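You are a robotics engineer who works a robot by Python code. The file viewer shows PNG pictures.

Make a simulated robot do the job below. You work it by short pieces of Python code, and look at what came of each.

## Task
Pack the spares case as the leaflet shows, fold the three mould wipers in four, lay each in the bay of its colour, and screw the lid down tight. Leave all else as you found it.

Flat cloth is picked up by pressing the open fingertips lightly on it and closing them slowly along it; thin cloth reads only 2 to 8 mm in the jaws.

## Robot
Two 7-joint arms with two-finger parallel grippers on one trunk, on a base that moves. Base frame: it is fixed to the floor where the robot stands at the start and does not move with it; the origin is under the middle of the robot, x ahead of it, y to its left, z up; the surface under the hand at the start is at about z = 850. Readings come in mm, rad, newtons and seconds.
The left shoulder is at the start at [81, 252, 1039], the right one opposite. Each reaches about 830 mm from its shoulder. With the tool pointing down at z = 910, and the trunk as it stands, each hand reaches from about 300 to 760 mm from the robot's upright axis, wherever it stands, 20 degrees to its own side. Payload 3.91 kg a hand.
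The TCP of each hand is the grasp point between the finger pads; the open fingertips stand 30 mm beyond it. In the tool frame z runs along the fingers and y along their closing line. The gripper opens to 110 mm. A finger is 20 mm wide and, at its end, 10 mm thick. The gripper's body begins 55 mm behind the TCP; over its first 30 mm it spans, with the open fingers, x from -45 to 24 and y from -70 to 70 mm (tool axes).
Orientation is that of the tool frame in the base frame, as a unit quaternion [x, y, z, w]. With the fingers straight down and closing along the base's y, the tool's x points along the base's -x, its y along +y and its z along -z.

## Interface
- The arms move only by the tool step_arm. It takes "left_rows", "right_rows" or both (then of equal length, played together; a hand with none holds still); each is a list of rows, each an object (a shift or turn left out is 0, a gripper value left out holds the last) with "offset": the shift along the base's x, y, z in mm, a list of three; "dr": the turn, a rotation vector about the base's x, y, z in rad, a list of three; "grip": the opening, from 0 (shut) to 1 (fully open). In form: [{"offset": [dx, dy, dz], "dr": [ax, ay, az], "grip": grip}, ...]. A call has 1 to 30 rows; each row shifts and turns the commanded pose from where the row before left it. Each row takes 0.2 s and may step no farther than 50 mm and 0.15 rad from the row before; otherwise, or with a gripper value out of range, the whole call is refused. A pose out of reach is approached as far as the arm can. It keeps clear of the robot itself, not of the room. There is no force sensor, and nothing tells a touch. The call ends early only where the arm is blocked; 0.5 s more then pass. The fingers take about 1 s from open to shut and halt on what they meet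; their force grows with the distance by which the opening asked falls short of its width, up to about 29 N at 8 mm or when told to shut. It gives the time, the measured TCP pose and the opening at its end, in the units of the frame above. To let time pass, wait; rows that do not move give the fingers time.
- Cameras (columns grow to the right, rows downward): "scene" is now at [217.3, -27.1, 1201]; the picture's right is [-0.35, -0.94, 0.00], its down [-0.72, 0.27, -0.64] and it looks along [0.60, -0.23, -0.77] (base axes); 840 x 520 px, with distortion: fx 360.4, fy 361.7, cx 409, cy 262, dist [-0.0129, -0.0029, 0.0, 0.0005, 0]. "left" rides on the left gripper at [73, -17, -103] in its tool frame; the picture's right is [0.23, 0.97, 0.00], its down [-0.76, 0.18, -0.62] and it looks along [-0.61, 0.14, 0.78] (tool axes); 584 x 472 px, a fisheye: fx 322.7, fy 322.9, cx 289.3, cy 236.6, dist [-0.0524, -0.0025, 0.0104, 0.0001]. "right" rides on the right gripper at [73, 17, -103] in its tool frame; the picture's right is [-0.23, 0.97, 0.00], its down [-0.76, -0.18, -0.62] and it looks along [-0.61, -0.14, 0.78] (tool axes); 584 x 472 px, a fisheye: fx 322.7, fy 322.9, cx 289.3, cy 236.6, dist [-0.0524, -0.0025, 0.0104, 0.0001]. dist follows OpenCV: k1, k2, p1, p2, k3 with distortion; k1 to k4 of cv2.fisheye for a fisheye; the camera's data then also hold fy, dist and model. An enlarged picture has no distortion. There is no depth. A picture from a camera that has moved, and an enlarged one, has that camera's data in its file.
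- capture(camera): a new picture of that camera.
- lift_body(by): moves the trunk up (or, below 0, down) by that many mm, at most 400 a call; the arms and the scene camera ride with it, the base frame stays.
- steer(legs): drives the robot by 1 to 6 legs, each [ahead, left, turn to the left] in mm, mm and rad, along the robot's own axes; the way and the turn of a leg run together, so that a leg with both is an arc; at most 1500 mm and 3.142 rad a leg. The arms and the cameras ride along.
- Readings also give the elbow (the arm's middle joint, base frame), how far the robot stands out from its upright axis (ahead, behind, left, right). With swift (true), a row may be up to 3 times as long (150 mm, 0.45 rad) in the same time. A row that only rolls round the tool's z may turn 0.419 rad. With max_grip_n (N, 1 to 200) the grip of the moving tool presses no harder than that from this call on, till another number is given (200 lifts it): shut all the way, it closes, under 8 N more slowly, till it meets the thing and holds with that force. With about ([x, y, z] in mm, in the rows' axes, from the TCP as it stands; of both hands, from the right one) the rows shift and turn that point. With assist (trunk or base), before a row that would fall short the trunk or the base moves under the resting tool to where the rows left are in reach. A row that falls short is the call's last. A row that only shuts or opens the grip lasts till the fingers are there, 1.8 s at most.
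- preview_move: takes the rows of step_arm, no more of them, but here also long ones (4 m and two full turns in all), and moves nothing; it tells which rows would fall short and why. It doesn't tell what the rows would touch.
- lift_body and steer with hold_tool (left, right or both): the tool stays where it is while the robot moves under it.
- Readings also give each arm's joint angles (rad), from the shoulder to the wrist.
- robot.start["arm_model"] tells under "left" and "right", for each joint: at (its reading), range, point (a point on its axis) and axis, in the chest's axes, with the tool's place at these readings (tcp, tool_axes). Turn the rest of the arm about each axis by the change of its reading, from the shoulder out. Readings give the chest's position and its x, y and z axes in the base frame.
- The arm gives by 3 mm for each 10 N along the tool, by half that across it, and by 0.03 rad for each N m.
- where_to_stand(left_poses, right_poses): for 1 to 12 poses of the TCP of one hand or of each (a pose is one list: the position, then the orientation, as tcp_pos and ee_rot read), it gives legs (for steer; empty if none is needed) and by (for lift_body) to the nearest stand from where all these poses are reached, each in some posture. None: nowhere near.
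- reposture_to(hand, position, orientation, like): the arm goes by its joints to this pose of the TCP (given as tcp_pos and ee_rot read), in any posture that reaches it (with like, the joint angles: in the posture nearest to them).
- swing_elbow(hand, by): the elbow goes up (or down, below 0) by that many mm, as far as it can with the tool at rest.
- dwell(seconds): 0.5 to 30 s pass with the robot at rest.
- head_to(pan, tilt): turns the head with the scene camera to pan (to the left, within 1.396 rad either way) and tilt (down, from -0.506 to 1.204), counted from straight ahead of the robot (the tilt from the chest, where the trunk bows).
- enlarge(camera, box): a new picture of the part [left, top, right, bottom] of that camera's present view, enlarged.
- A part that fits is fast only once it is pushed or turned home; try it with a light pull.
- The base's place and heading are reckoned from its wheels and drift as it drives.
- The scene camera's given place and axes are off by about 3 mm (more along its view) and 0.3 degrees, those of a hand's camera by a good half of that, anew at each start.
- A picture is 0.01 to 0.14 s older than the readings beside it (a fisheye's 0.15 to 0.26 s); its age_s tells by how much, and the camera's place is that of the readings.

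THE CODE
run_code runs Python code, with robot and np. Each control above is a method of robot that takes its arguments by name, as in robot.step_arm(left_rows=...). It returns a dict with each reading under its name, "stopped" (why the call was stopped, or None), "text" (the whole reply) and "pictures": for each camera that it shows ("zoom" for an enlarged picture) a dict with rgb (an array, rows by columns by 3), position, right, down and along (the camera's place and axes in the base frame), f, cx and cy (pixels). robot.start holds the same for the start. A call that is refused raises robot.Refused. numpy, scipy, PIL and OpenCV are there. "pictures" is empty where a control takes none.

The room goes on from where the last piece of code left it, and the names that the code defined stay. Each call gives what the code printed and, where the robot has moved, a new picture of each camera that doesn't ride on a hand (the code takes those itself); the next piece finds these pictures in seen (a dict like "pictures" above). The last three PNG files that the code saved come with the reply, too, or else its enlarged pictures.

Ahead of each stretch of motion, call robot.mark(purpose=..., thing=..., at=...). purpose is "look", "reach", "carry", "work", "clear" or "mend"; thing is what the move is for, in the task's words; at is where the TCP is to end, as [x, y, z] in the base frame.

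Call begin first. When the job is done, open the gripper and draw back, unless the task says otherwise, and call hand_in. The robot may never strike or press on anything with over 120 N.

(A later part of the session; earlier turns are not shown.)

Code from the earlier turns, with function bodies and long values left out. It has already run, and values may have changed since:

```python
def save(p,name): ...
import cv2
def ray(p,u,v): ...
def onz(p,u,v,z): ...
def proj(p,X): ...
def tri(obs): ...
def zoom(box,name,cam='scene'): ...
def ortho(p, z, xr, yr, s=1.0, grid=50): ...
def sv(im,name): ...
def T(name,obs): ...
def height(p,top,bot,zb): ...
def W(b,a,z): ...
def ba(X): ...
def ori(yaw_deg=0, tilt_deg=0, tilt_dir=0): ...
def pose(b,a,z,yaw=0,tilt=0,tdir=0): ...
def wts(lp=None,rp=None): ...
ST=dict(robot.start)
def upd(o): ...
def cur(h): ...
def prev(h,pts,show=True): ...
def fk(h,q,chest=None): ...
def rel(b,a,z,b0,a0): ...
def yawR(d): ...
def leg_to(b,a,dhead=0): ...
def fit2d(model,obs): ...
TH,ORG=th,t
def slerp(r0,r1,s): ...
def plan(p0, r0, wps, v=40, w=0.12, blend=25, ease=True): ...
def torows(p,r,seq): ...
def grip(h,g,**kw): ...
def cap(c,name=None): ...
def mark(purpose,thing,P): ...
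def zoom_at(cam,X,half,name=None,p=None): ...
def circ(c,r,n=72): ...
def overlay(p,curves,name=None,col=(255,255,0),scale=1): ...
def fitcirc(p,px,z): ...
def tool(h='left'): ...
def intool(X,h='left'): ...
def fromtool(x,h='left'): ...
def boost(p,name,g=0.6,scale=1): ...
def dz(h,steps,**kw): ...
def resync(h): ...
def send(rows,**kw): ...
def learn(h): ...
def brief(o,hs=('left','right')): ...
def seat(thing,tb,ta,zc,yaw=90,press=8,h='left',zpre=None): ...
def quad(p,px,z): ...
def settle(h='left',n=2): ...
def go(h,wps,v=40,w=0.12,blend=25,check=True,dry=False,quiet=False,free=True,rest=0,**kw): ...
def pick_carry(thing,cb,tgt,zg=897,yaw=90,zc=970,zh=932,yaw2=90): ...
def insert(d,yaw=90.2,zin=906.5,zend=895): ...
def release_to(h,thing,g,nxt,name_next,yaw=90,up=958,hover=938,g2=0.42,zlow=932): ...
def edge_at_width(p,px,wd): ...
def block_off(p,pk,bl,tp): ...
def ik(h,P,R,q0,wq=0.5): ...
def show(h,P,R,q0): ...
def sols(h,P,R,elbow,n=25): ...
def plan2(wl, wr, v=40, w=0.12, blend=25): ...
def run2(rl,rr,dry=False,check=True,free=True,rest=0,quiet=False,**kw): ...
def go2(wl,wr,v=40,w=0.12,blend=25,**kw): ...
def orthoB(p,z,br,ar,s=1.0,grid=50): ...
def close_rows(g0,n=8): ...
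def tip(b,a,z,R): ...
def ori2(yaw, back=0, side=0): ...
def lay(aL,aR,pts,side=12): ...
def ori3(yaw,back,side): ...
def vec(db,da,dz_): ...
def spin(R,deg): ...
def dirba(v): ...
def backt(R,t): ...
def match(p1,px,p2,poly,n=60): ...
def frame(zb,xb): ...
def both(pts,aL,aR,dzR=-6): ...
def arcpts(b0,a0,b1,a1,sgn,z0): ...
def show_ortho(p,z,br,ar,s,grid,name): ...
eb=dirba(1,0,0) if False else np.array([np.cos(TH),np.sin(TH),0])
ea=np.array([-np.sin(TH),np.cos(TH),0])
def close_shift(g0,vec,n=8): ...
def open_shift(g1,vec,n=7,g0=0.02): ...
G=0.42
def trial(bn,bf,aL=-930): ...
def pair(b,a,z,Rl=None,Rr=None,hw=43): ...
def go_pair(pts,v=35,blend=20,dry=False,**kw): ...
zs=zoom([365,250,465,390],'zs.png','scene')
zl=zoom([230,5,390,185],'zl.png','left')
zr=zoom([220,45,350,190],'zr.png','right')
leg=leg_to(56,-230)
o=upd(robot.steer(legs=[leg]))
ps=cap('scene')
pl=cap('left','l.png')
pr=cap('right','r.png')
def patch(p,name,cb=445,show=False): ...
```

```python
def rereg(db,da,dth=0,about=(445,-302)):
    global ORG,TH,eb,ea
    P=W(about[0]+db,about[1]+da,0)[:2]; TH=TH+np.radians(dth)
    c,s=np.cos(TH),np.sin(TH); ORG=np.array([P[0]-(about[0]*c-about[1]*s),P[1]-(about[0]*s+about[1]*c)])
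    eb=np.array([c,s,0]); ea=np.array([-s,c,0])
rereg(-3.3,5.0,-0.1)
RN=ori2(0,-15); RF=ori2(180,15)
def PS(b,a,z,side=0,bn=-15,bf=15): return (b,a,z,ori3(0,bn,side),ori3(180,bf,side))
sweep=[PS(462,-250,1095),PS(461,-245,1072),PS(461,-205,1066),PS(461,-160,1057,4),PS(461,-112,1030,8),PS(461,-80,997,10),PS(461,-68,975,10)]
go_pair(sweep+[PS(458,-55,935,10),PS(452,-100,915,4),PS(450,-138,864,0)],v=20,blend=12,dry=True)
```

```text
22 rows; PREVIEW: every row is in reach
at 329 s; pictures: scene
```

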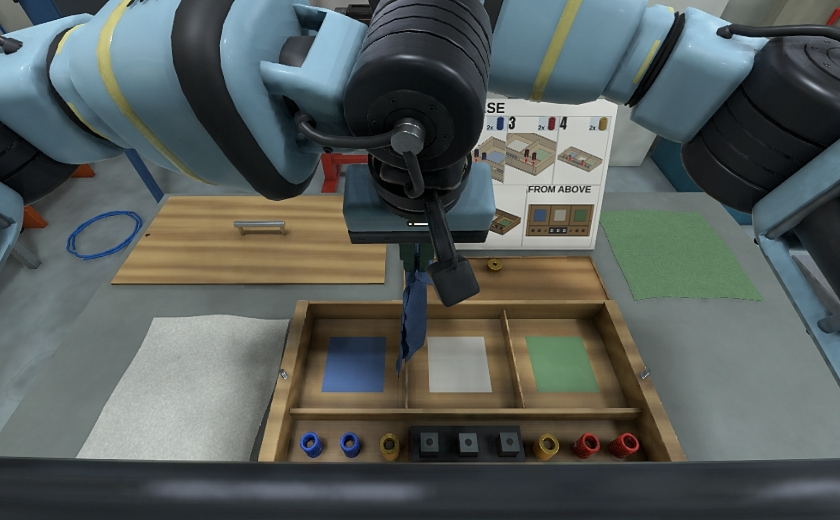

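```python
mark('work','blue wiper',tip(450,-138,864,RN)[0])
o=go_pair(sweep[:5],v=20,blend=12,rest=1)
def look3(box=(280,280,470,430)):
    global ps,pl,pr,zs
    pl=cap('left'); pr=cap('right'); zs=zoom(list(box),'zs.png','scene')
    boost(pl,'l.png',0.75); boost(pr,'r.png',0.75); boost(zs,'zs.png',0.75)
look3()
```

```text
left: ba=[ 411.7 -115.5 1058.7] err=[1.4 0.6 0. ] rot=[ 10.2 -13.5  -1.1] w=3.9 q=[1.83, 0.51, -1.65, 2.25, -1.79, 1.68, -1.43] t=332.4
right: ba=[ 512.8 -114.6 1061.1] err=[1.  1.4 2.4] rot=[ -24.9    8.2 -176.9] w=3.1 q=[1.74, -0.12, -1.54, 1.01, 1.82, -1.58, -2.03] t=332.4
at 334 s; pictures: scene, l.png, r.png, zs.png
```

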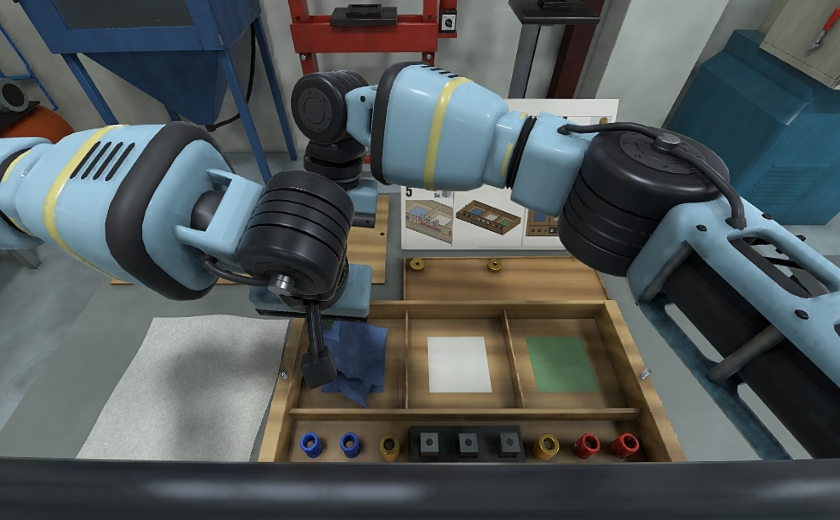

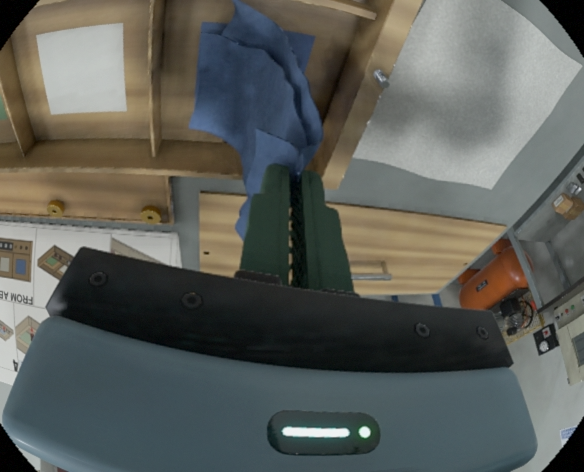

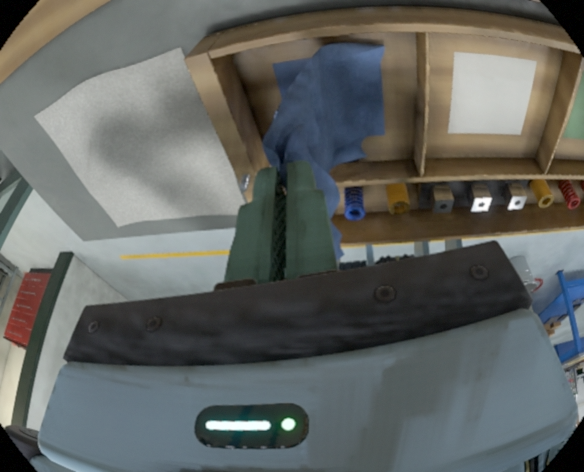

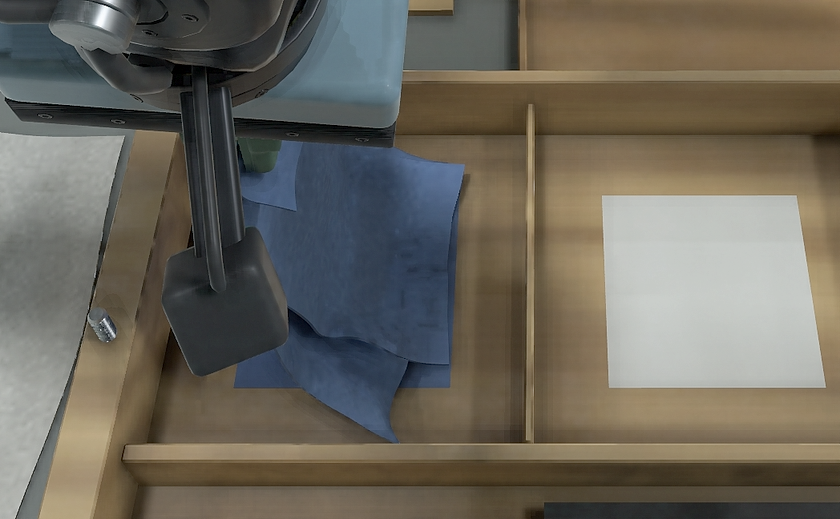

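```python
zl=zoom([180,0,340,160],'zl.png','left'); boost(zl,'zl.png',0.7)
zl2=zoom([225,110,335,220],'zl2.png','left'); boost(zl2,'zl2.png',0.7)
show_ortho(zs,858,(340,560),(-240,-20),3,20,'o1.png')
```

```text
at 339 s; pictures: zl.png, zl2.png, o1.png
```

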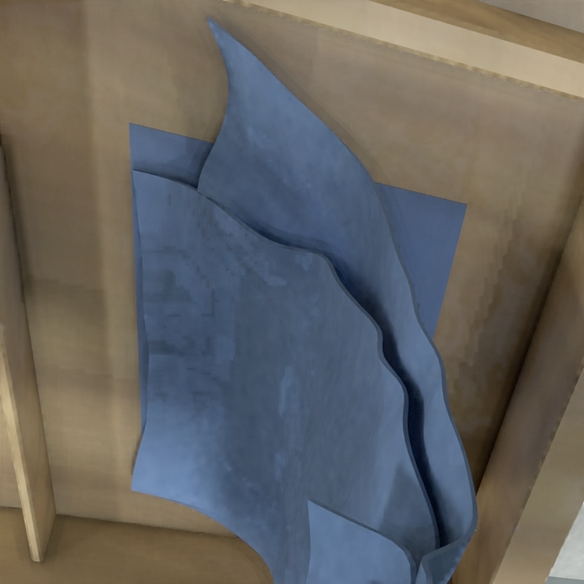

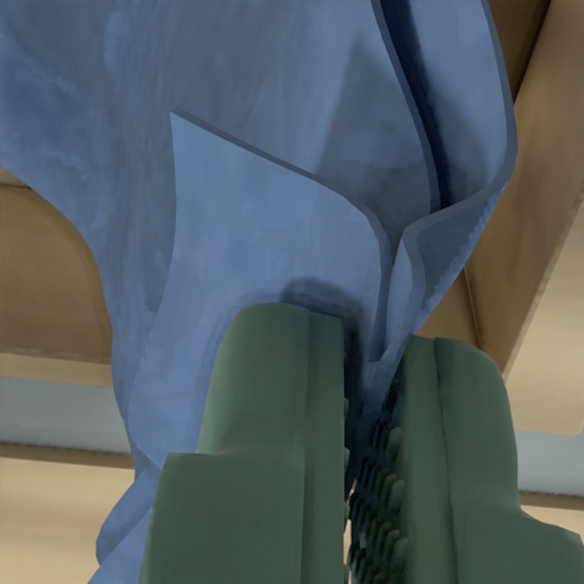

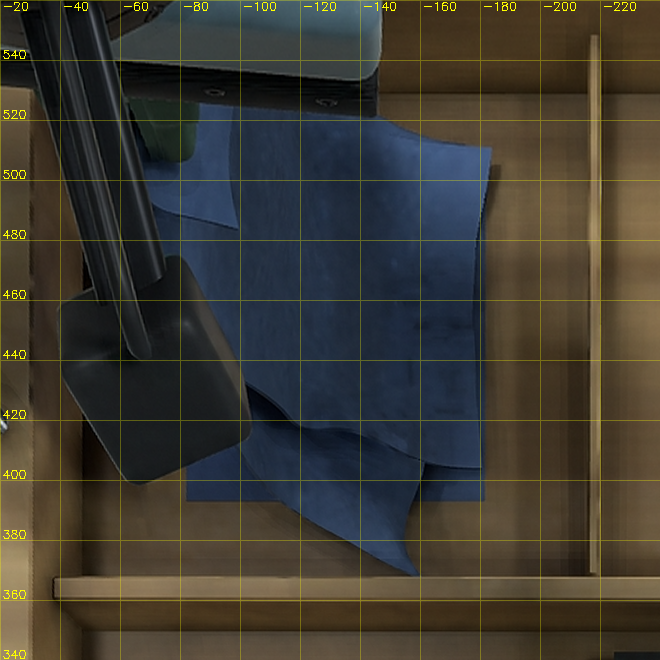

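```python
mark('mend','blue wiper',tip(461,-190,1085,RN)[0])
o=go_pair([PS(461,-150,1058,4),PS(461,-192,1086,0)],v=22,blend=12,rest=4)
pl=cap('left'); pr=cap('right')
zs=zoom([335,290,455,410],'zs.png','scene'); zl=zoom([230,5,390,185],'zl.png','left'); zr=zoom([220,35,360,190],'zr.png','right')
for z,n in ((zs,'zs.png'),(zl,'zl.png'),(zr,'zr.png')): boost(z,n,0.7)
```

```text
left: ba=[ 410.2 -192.4 1116.6] err=[ 0.  -0.4  1.6] rot=[  2.6 -14.7  -0. ] w=3.9 q=[1.88, 0.35, -1.5, 2.12, -1.67, 1.66, -1.37] t=342.1
right: ba=[ 511.6 -192.2 1114.1] err=[-0.2 -0.2 -0.9] rot=[ -23.2   -3.5 -178.4] w=3.1 q=[1.85, 0.05, -1.53, 1.2, 1.87, -1.74, -1.96] t=342.1
at 345 s; pictures: scene, zs.png, zl.png, zr.png
```

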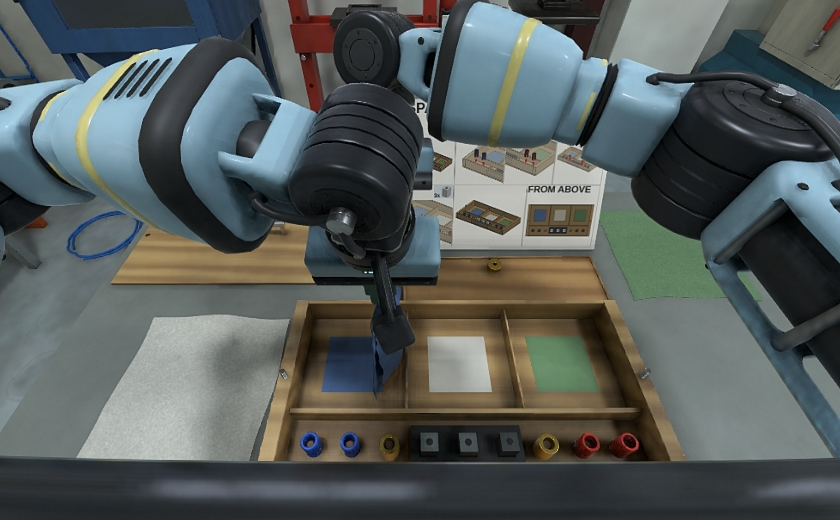

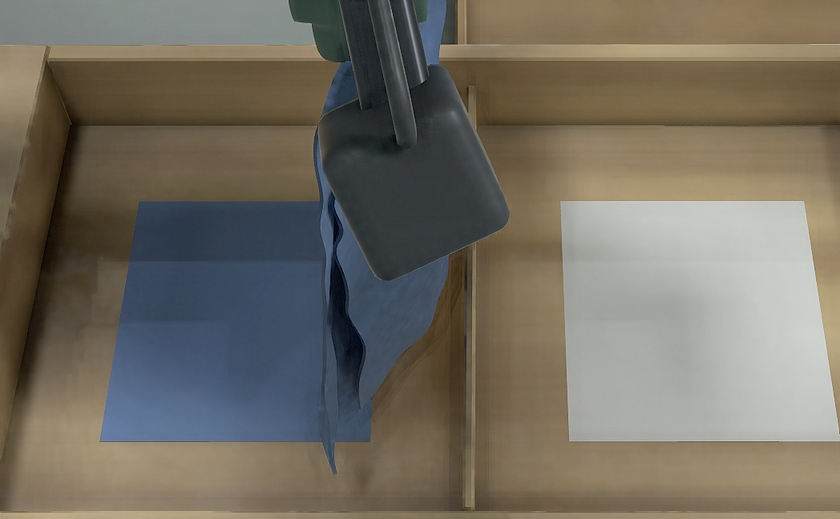

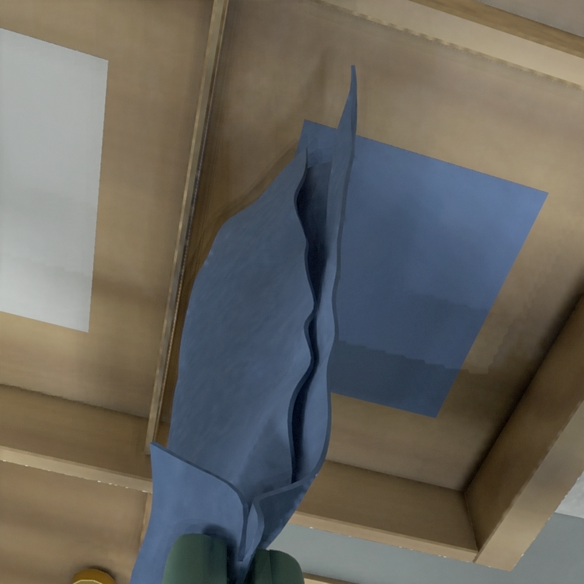

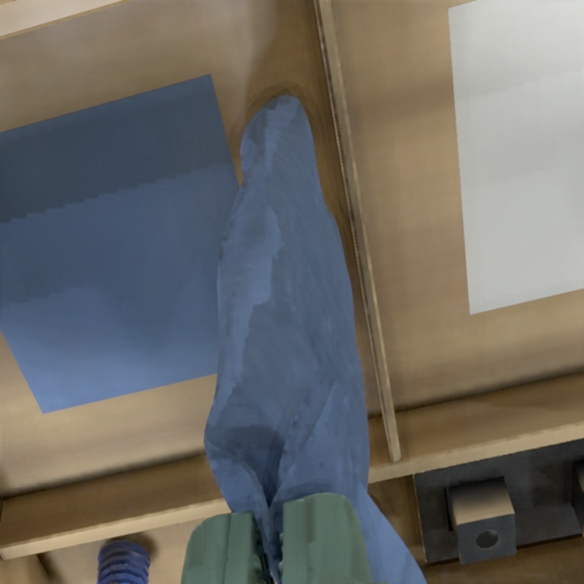

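```python
T('long corner',[(zs,334,473),(zl,353,65)])
T('short corner',[(zs,358,408),(zl,307,152)])
for z in (865,875,885): print(z,'long',ba(onz(zs,334,473,z)),ba(onz(zl,353,65,z)),'short',ba(onz(zs,358,408,z)),ba(onz(zl,307,152,z)),'fold',ba(onz(zr,285,96,z)))
```

```text
long corner [ 392.1 -118.2  892.9] ba [ 368.6 -170.6  892.9] [1.7, 1.7]
short corner [ 423.2 -118.6  873.7] ba [ 399.3 -176.   873.7] [1.8, 1.8]
865 long [ 378.7 -169.7  865. ] [ 374.2 -165.5  865. ] short [ 402.5 -177.1  865. ] [ 401.9 -173.3  865. ] fold [ 487.3 -200.3  865. ]
875 long [ 374.9 -170.6  875. ] [ 372.3 -166.7  875. ] short [ 398.4 -177.9  875. ] [ 399.2 -174.4  875. ] fold [ 491.  -200.6  875. ]
885 long [ 371.2 -171.6  885. ] [ 370.4 -168.   885. ] short [ 394.2 -178.7  885. ] [ 396.5 -175.4  885. ] fold [ 494.6 -200.8  885. ]
at 345 s; pictures: none, as the robot has not moved
```

```python
mark('mend','blue wiper',tip(470,-860,853,RN)[0])
o=go_pair([PS(466,-200,1135,0)],v=30,blend=12,quiet=True)
leg=leg_to(54,-690); print(leg)
o=upd(robot.steer(legs=[leg])); print(o['stopped']); resync('left'); resync('right'); brief(o,('left',)); brief(o,('right',))
print(ba(np.r_[ST['robot x, y, heading'][:2],0]))
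ps=cap('scene'); pl=cap('left'); pr=cap('right')
for nm,p in (('scene',ps),('left',pl),('right',pr)):
    for c in ('white','green'): print(nm,c,patch(p,c))
```

```text
[-8.441125888771985, -464.23388117134755, -0.0016498388402644837]
None
left: ba=[ 404.  -664.8 1163.4] err=[0. 0. 0.] rot=[  2.  -14.6  -0.7] w=3.9 q=[1.95, 0.32, -1.42, 2.05, -1.58, 1.71, -1.41] t=351.1
right: ba=[ 505.  -665.7 1164.2] err=[0. 0. 0.] rot=[ 23.1   3.5 177.7] w=3.2 q=[1.92, 0.04, -1.5, 1.14, 1.93, -1.82, -1.98] t=351.1
[  44.7 -684.6    0. ]
scene white [ 444.6 -314.5  100.4   99.8    0.4    1. ]
scene green [ 443.8 -487.3   99.2   98.8    0.4    1. ]
left white [ 446.7 -311.   101.9  100.8    0.4    1. ]
left green [ 445.9 -485.    99.6   99.8    0.4    1. ]
right white [ 447.5 -308.7  102.2  100.6    0.4    1. ]
right green [ 446.3 -482.8   99.1   99.1    0.4    1. ]
at 353 s; pictures: scene
```

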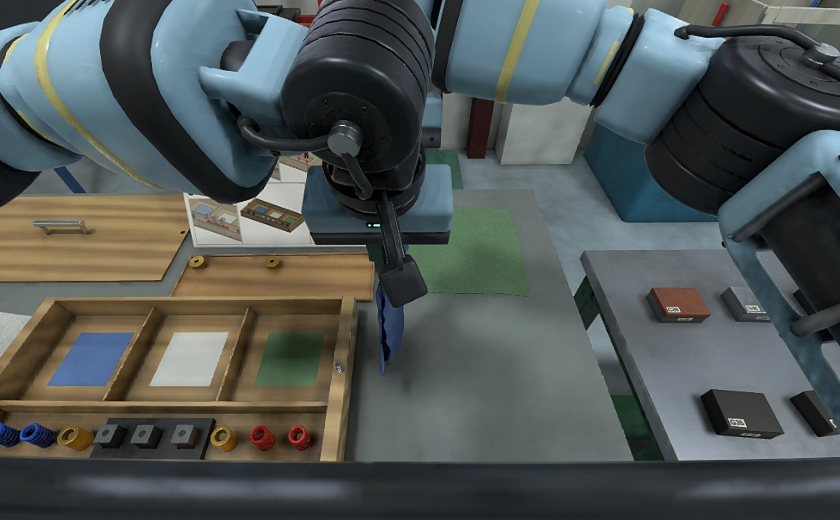

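```python
rereg(1.6,-8,-0.35); RN=ori2(0,-15); RF=ori2(180,15)
print(ba(cur('left')[0]),ba(cur('right')[0]),ba(np.r_[ST['robot x, y, heading'][:2],0]))
lay=[PS(468,-655,1072),PS(470,-690,1035),PS(472,-760,962),PS(474,-818,895),PS(474,-838,864),PS(474,-840,853.5)]
go_pair(lay+[PS(474,-860,853.5)],v=28,blend=15,dry=True)
```

```text
[ 404.6 -657.  1163.4] [ 505.6 -657.4 1164.2] [  45.4 -679.     0. ]
15 rows; PREVIEW: every row is in reach
at 354 s; pictures: scene
```

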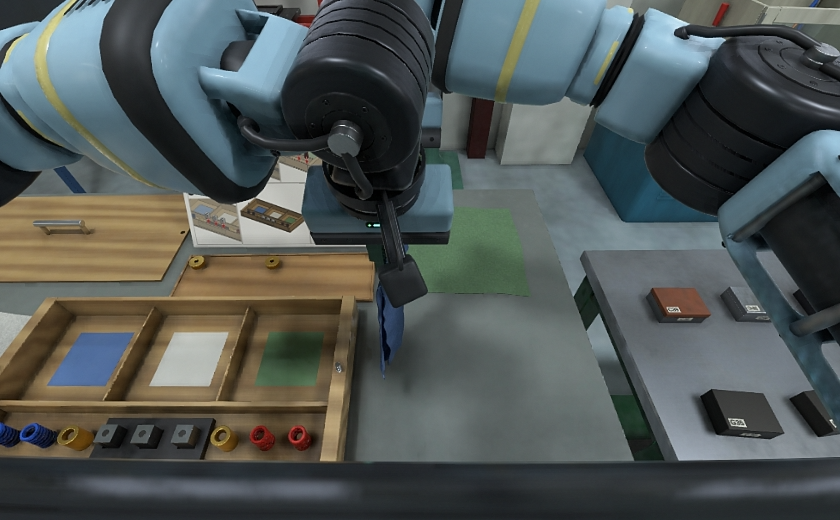

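```python
o=go_pair(lay,v=28,blend=15,free=False,check=False)
o=run2(open_shift(G,-ea*21),open_shift(G,-ea*21),check=False,free=False,rest=1)
RL=ori3(90,-3,-8); RR=ori3(90,-3,8)
wl=[tip(431,-861,885,RN),tip(405,-790,925,ori3(35,-10,-4)),tip(385,-690,925,RL)+(0.36,)]
wr=[tip(517,-861,885,RF),tip(510,-900,925,ori3(150,10,4)),tip(430,-890,935,RR)+(0.36,)]
rl,rr=plan2(wl,wr,v=30,w=0.145,blend=20)
run2(rl,rr,dry=True)
```

```text
left: ba=[ 422.6 -841.2  885.7] err=[-0.6 -1.2  3.2] rot=[  2.3 -15.4   0.1] w=4.0 q=[1.48, -0.26, -1.84, 1.31, -2.06, 1.35, -1.43] t=356.7
right: ba=[ 523.5 -839.9  882.8] err=[-1.2  0.1  0.3] rot=[ -23.2   -3.4 -178.2] w=3.2 q=[1.52, 0.43, -1.72, 1.28, 1.63, -1.43, -2.31] t=356.7
left: ba=[ 422.4 -862.3  884.3] err=[-0.8 -1.3  1.8] rot=[  2.8 -15.   -0. ] w=46.5 q=[1.37, -0.32, -1.72, 1.2, -2.18, 1.44, -1.52] t=358.9
right: ba=[ 524.9 -862.5  882.2] err=[ 0.1 -1.5 -0.3] rot=[ -23.    -3.2 -178.3] w=46.6 q=[1.52, 0.48, -1.72, 1.3, 1.62, -1.43, -2.34] t=358.9
14 rows; PREVIEW: every row is in reach
at 359 s; pictures: scene
```

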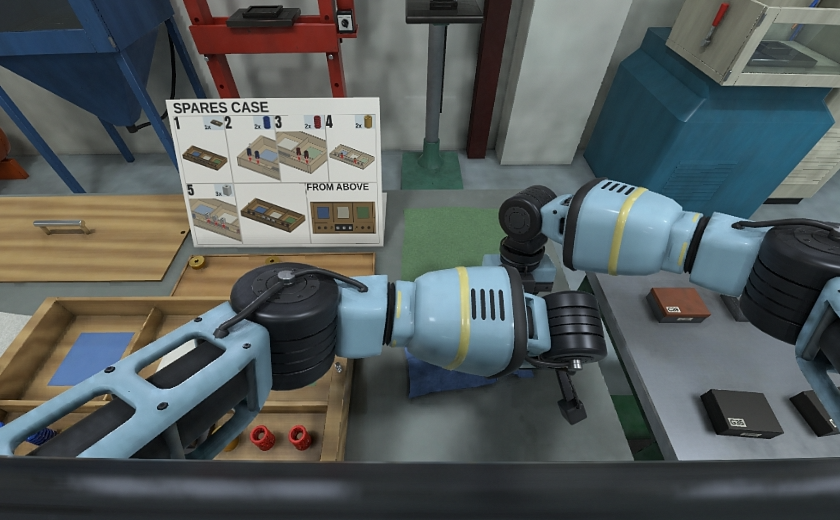

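```python
o=run2(rl,rr,check=False,rest=1)
pl=cap('left','l.png'); pr=cap('right','r.png')
z3=zoom([385,300,575,418],'z3.png','scene'); show_ortho(z3,853,(330,580),(-950,-600),2.5,20,'z3.png')
```

```text
left: ba=[ 382.6 -687.3  954.8] err=[-0.8 -1.5  0.1] rot=[-9.3  2.5 90.1] w=39.2 q=[1.15, 0.29, -1.27, 2.0, -2.14, 1.74, -0.03] t=362.0
right: ba=[ 427.3 -895.1  962.5] err=[-1.1 -0.9 -2.2] rot=[ 5.  -7.9 89.6] w=39.2 q=[1.6, 0.96, -1.68, 2.12, 1.36, -1.26, -0.4] t=362.0
at 362 s; pictures: scene, l.png, r.png, z3.png
```

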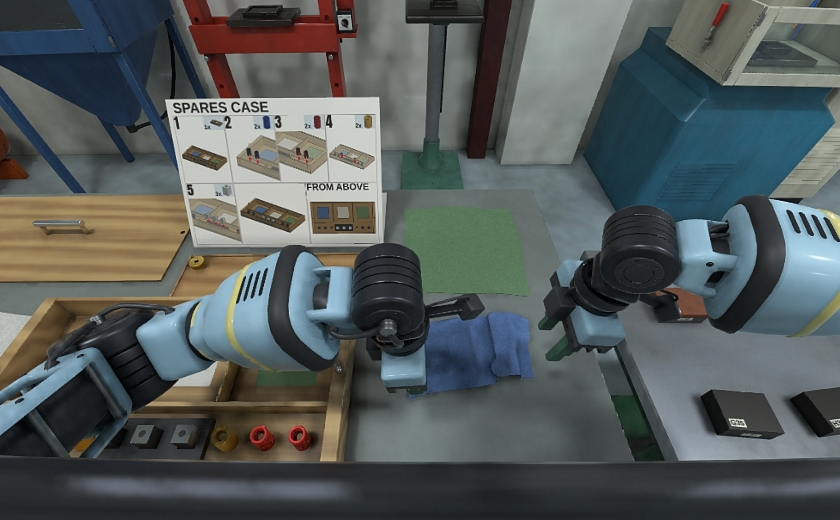

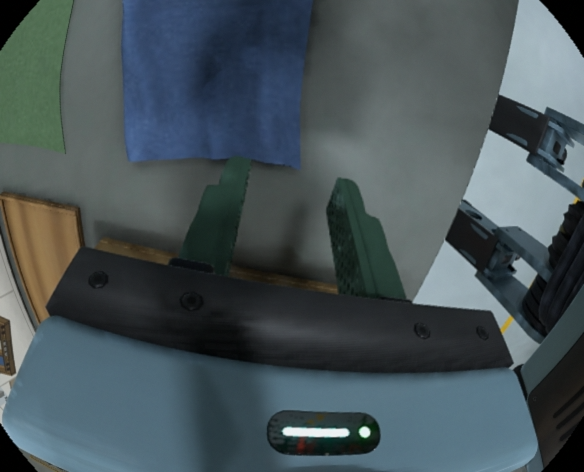

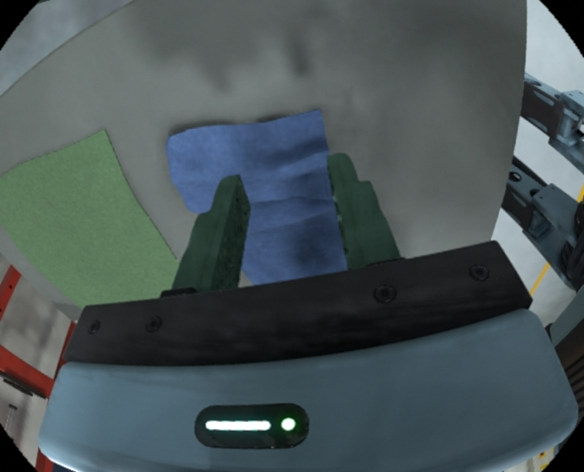

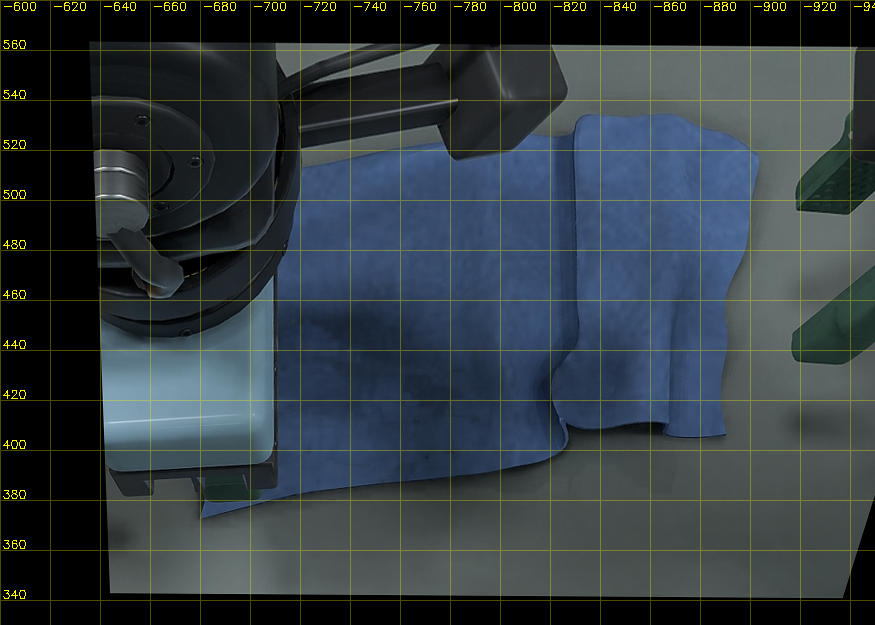

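```python
z1=zoom([100,20,340,200],'z1.png','left'); boost(z1,'z1.png',0.7)
z2=zoom([150,90,370,290],'z2.png','right'); boost(z2,'z2.png',0.7)
show_ortho(z1,853,(330,560),(-800,-620),3,20,'o2.png')
```

```text
at 362 s; pictures: z1.png, z2.png, o2.png
```

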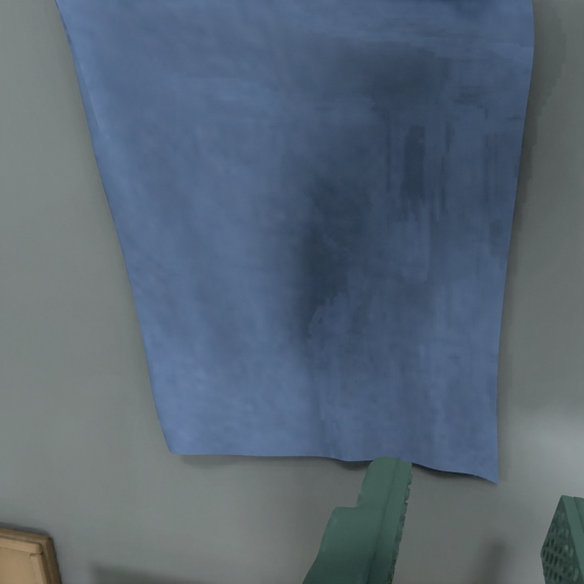

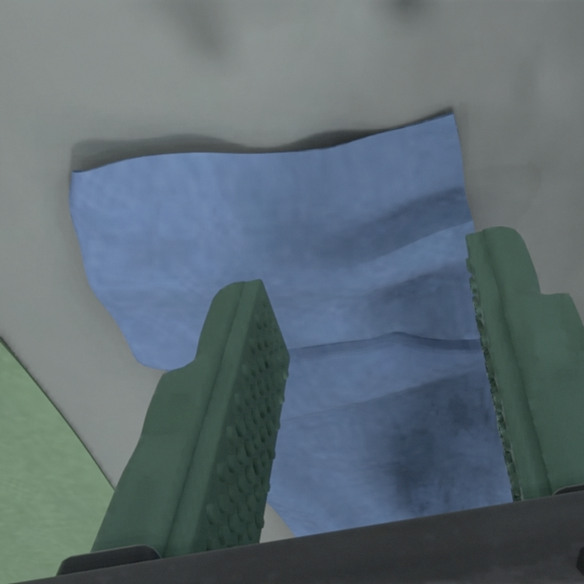

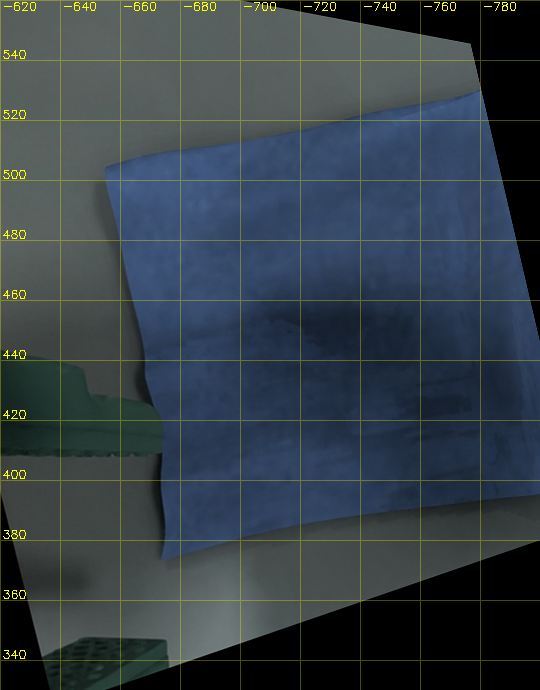

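```python
show_ortho(z2,853,(380,560),(-940,-780),3,20,'o3.png')
RL=ori3(90,-3,-6); RR=ori(90); gl,gr=0.29,0.32
mark('mend','blue wiper',tip(404,-692,851,RL)[0])
o=go2([tip(404,-692,885,RL)+(gl,),tip(404,-692,862,RL)],[tip(435,-890,890,RR)+(gr,),tip(435,-890,865,RR)],v=28,w=0.12,blend=8,rest=1)
pl=cap('left'); pr=cap('right')
z1=zoom_at('left',W(404,-692,853),90,'z1.png',pl); z2=zoom_at('right',W(435,-890,853),90,'z2.png',pr)
boost(z1,'z1.png',0.7); boost(z2,'z2.png',0.7)
```

```text
left: ba=[ 401.  -689.4  890.7] err=[-1.4 -0.5 -1.1] rot=[-7.1  1.1 90.2] w=32.3 q=[1.1, 0.27, -1.35, 1.83, -2.23, 1.62, -0.13] t=363.2
right: ba=[ 433.5 -890.7  895. ] err=[-1.5 -0.7  0. ] rot=[ 0.  -0.1 90.3] w=35.4 q=[1.52, 0.81, -1.78, 1.96, 1.26, -1.28, -0.37] t=363.2
at 363 s; pictures: scene, o3.png, z1.png, z2.png
```

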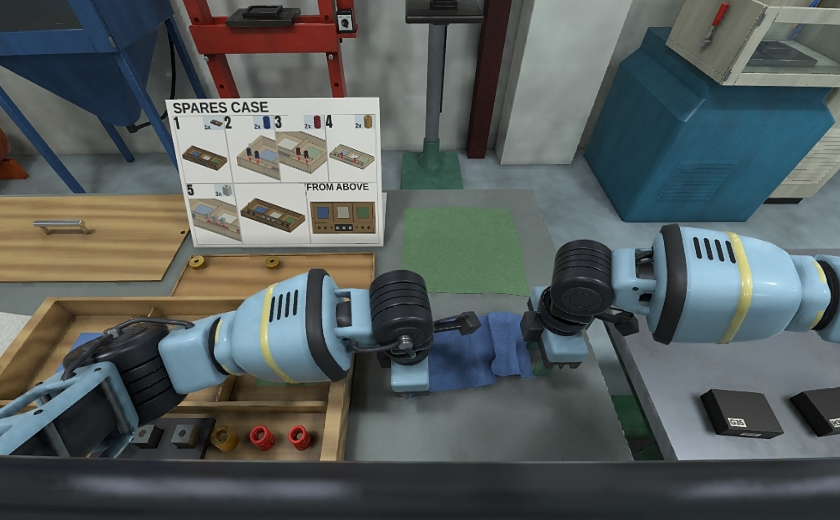

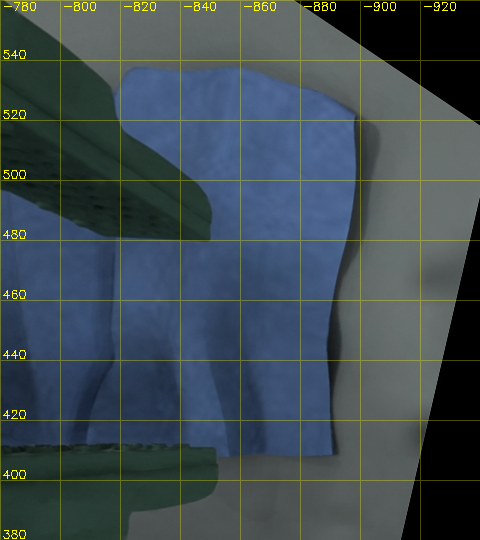

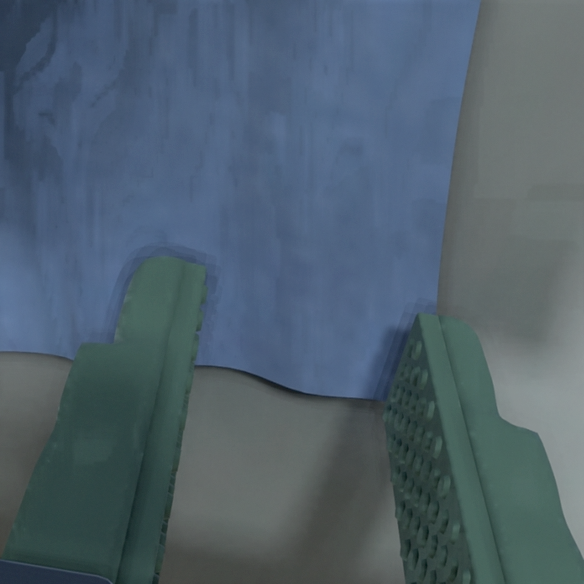

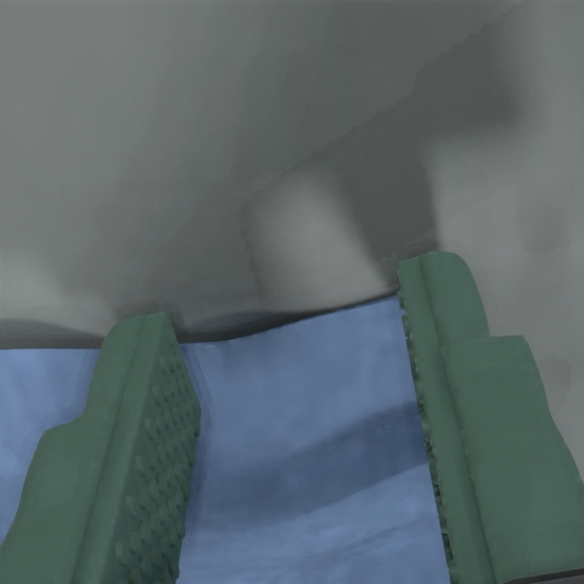

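```python
o=go2([tip(407,-692,850.5,RL)],[tip(437,-890,849.3,RR)],v=8,w=0.1,blend=1,free=False,check=False,rest=1,quiet=True)
o=run2(close_shift(gl,eb*13),close_shift(gr,eb*13),check=False,free=False,rest=1)
o=go2([tip(420,-690,870,RL),tip(432,-678,915,RL)],[tip(450,-890,870,RR),tip(460,-893,915,RR)],v=18,w=0.1,blend=8,free=True,rest=1)
pl=cap('left','l.png'); pr=cap('right','r.png'); z3=zoom([385,300,575,418],'z3.png','scene'); boost(z3,'z3.png',0.7)
```

```text
left: ba=[ 417.8 -688.8  882.9] err=[-0.6  0.1  2.6] rot=[-7.3  1.5 90.1] w=2.6 q=[1.09, 0.26, -1.34, 1.76, -2.23, 1.6, -0.18] t=366.7
right: ba=[ 449.3 -891.   880.7] err=[-0.7 -1.   1.4] rot=[ 0.3  0.  90.2] w=2.9 q=[1.5, 0.78, -1.78, 1.87, 1.27, -1.26, -0.42] t=366.7
left: ba=[ 430.1 -675.6  945. ] err=[-0.4 -0.7  0.2] rot=[-7.1  1.5 90.1] w=2.6 q=[1.18, 0.29, -1.26, 1.84, -2.12, 1.7, -0.17] t=368.3
right: ba=[ 460.1 -892.5  946.8] err=[0.1 0.5 1.8] rot=[ 0.3  0.  89.9] w=2.8 q=[1.62, 0.81, -1.73, 1.93, 1.39, -1.36, -0.43] t=368.3
at 368 s; pictures: scene, l.png, r.png, z3.png
```

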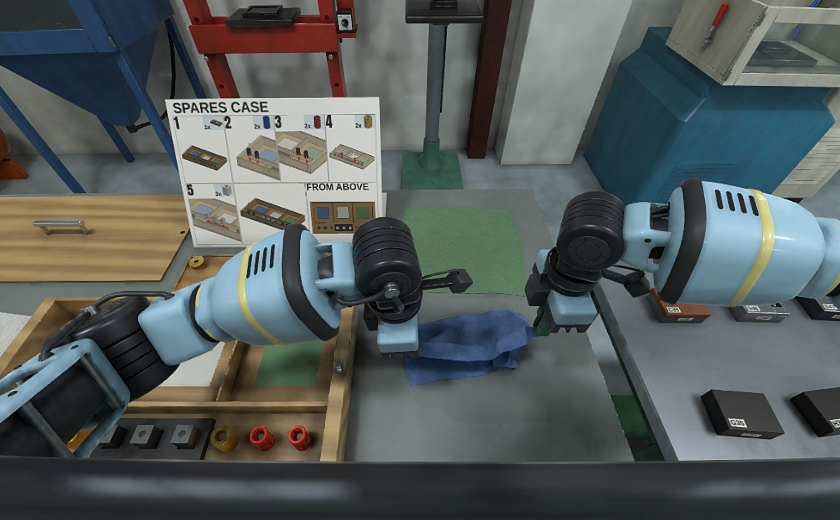

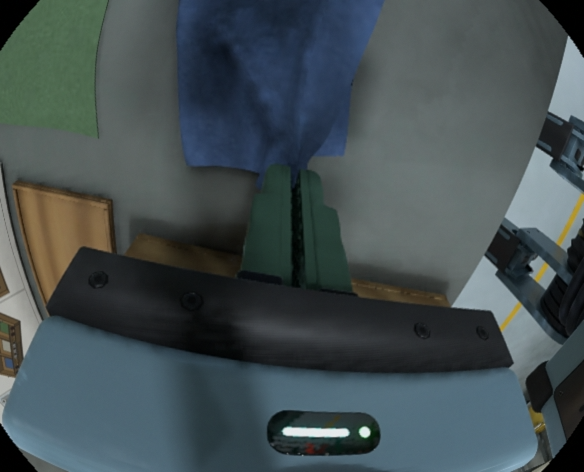

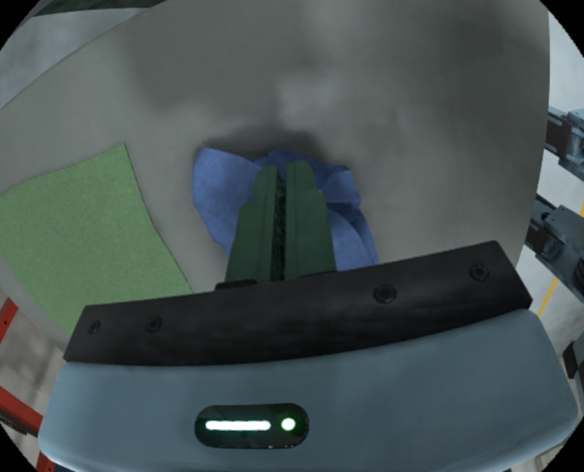

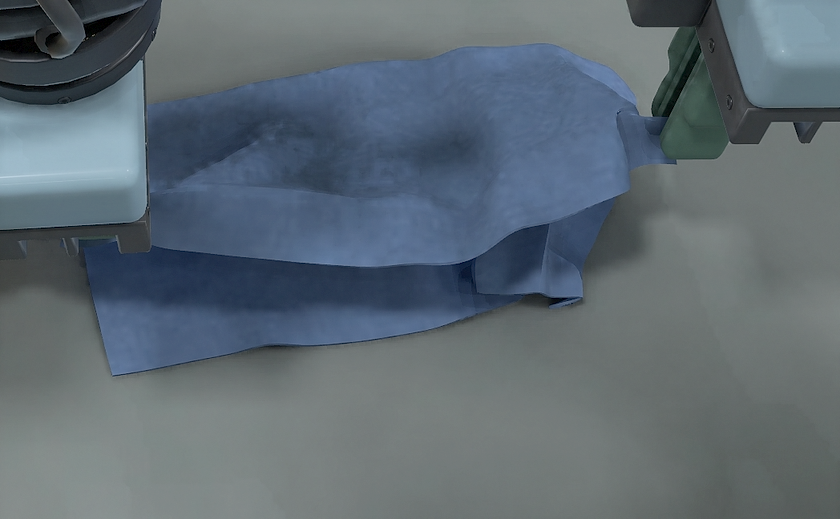

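```python
aL,aR=-668,-898
def LR(b,z,aL=aL,aR=aR,Rl=None,Rr=None,db=0): return tip(b,aL,z,Rl or RL),tip(b+db,aR,z,Rr or RR)
def go_lr(ws,**kw): return go2([w[0] for w in ws],[w[1] for w in ws],**kw)
ws=[LR(450,985,-672,-895,db=12),LR(415,1060),LR(372,1100)]
o=go_lr(ws,v=30,blend=25,rest=3)
pl=cap('left','l.png'); pr=cap('right','r.png'); z3=zoom([380,230,620,420],'z3.png','scene'); boost(z3,'z3.png',0.7)
```

```text
left: ba=[ 369.1 -664.5 1130.7] err=[-1.4  0.4  0.9] rot=[-7.3  1.5 90.1] w=2.6 q=[1.75, 0.34, -1.32, 2.09, -1.52, 1.7, 0.19] t=370.9
right: ba=[ 372.5 -899.3 1131.6] err=[ 0.5 -1.3  1.6] rot=[ 0.2  0.1 89.9] w=2.8 q=[1.95, 0.96, -1.51, 2.28, 1.79, -1.66, -0.24] t=370.9
at 373 s; pictures: scene, l.png, r.png, z3.png
```

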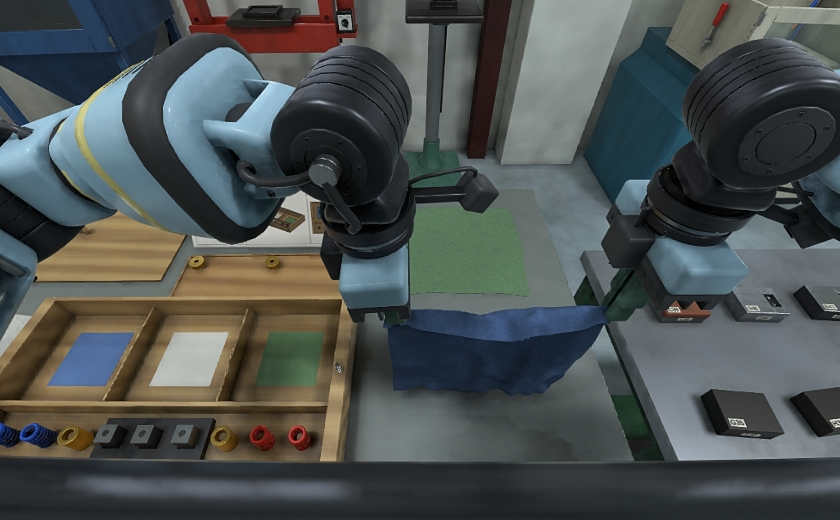

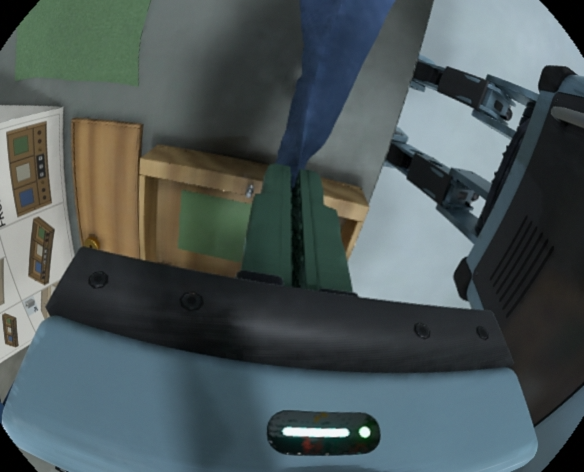

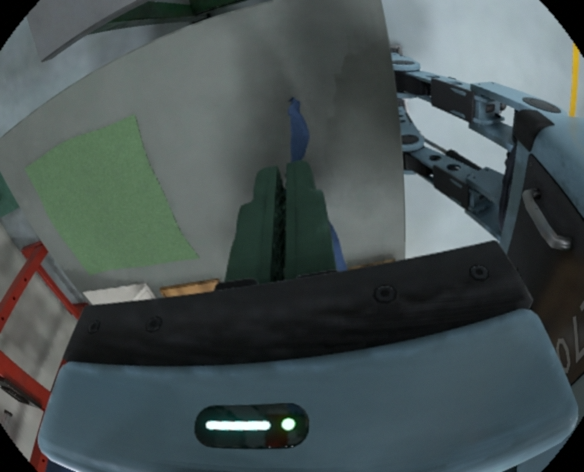

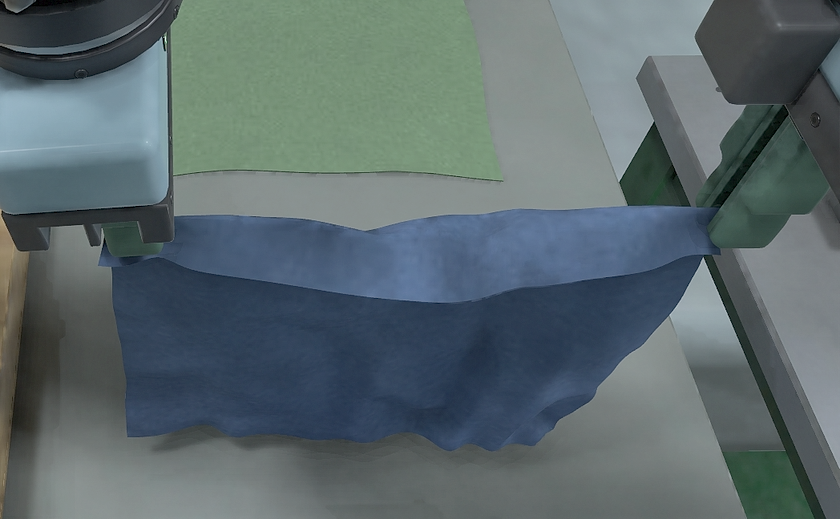

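```python
z3=zoom([490,340,600,410],'z3.png','scene'); boost(z3,'z3.png',0.6)
zr=zoom([255,85,345,175],'zr.png','right'); boost(zr,'zr.png',0.7)
zl=zoom([250,0,420,170],'zl.png','left'); boost(zl,'zl.png',0.7)
```

```text
at 373 s; pictures: z3.png, zr.png, zl.png
```

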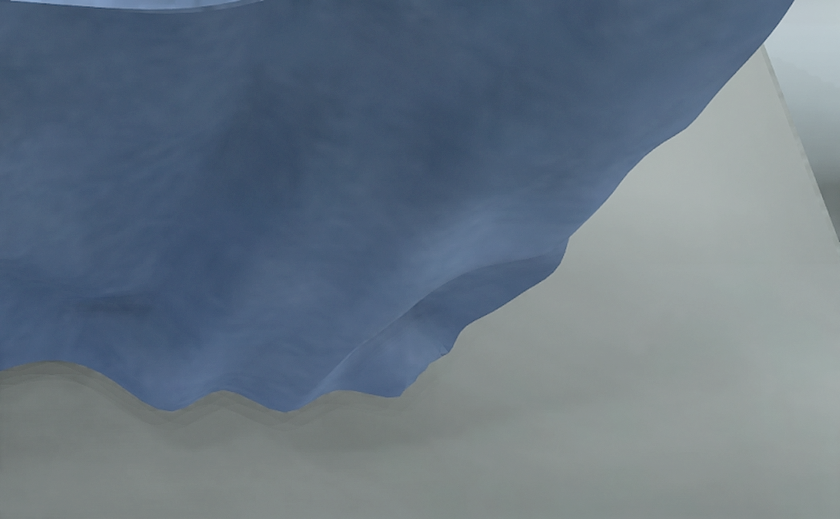

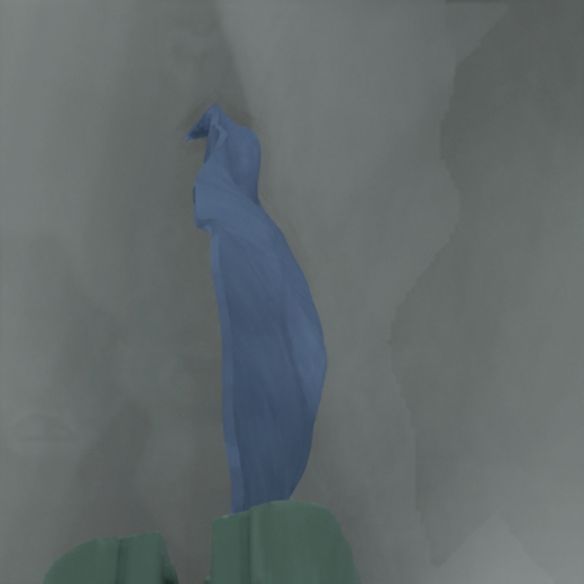

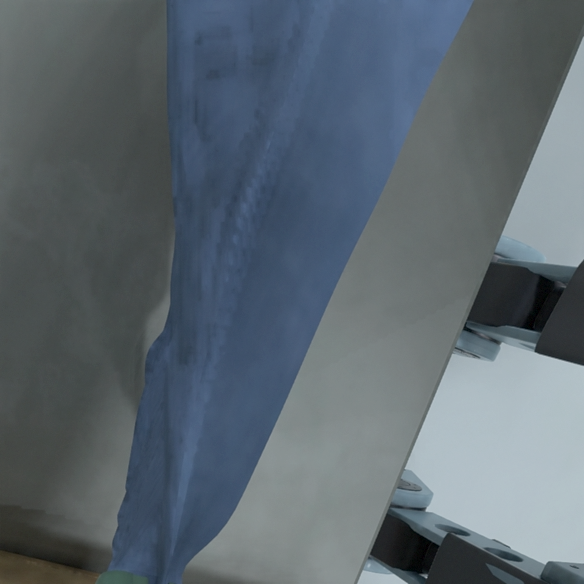

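```python
def onb(p,u,v,b):
    o_,d=ray(p,u,v); o2=ba(o_); d2=ba(o_+d)-o2; return o2+d2*(b-o2[0])/d2[0]
zz=zoom([380,230,620,420],'zz.png','scene')
for nm,u,v in (('BL',128,437),('BR',535,445),('mid',330,440)): print(nm,onb(zz,u,v,372),onb(zz,u,v,380))
ws=[LR(345,1078),LR(390,1045),LR(450,1010),LR(505,985)]
o=go_lr(ws,v=24,blend=15,rest=1)
pl=cap('left'); pr=cap('right','r.png'); z3=zoom([375,290,585,420],'z3.png','scene'); boost(z3,'z3.png',0.7); show_ortho(z3,852,(330,580),(-950,-600),2.5,20,'o1.png')
```

```text
BL [ 372.  -658.1  887.4] [ 380.  -657.2  867.2]
BR [ 372.  -888.9  871.7] [ 380.  -896.7  851. ]
mid [ 372.  -771.1  881.1] [ 380.  -774.5  860.7]
left: ba=[ 502.9 -665.1 1015.6] err=[-0.5 -0.3  0.8] rot=[-7.4  1.2 90. ] w=2.6 q=[1.59, 0.32, -1.47, 1.64, -1.76, 1.52, -0.25] t=375.2
right: ba=[ 503.  -898.1 1015.8] err=[-2.  -0.1  0.8] rot=[ 0.1 -0.1 90.1] w=2.8 q=[1.74, 0.77, -1.66, 1.81, 1.53, -1.47, -0.55] t=375.2
at 375 s; pictures: scene, r.png, z3.png, o1.png
```

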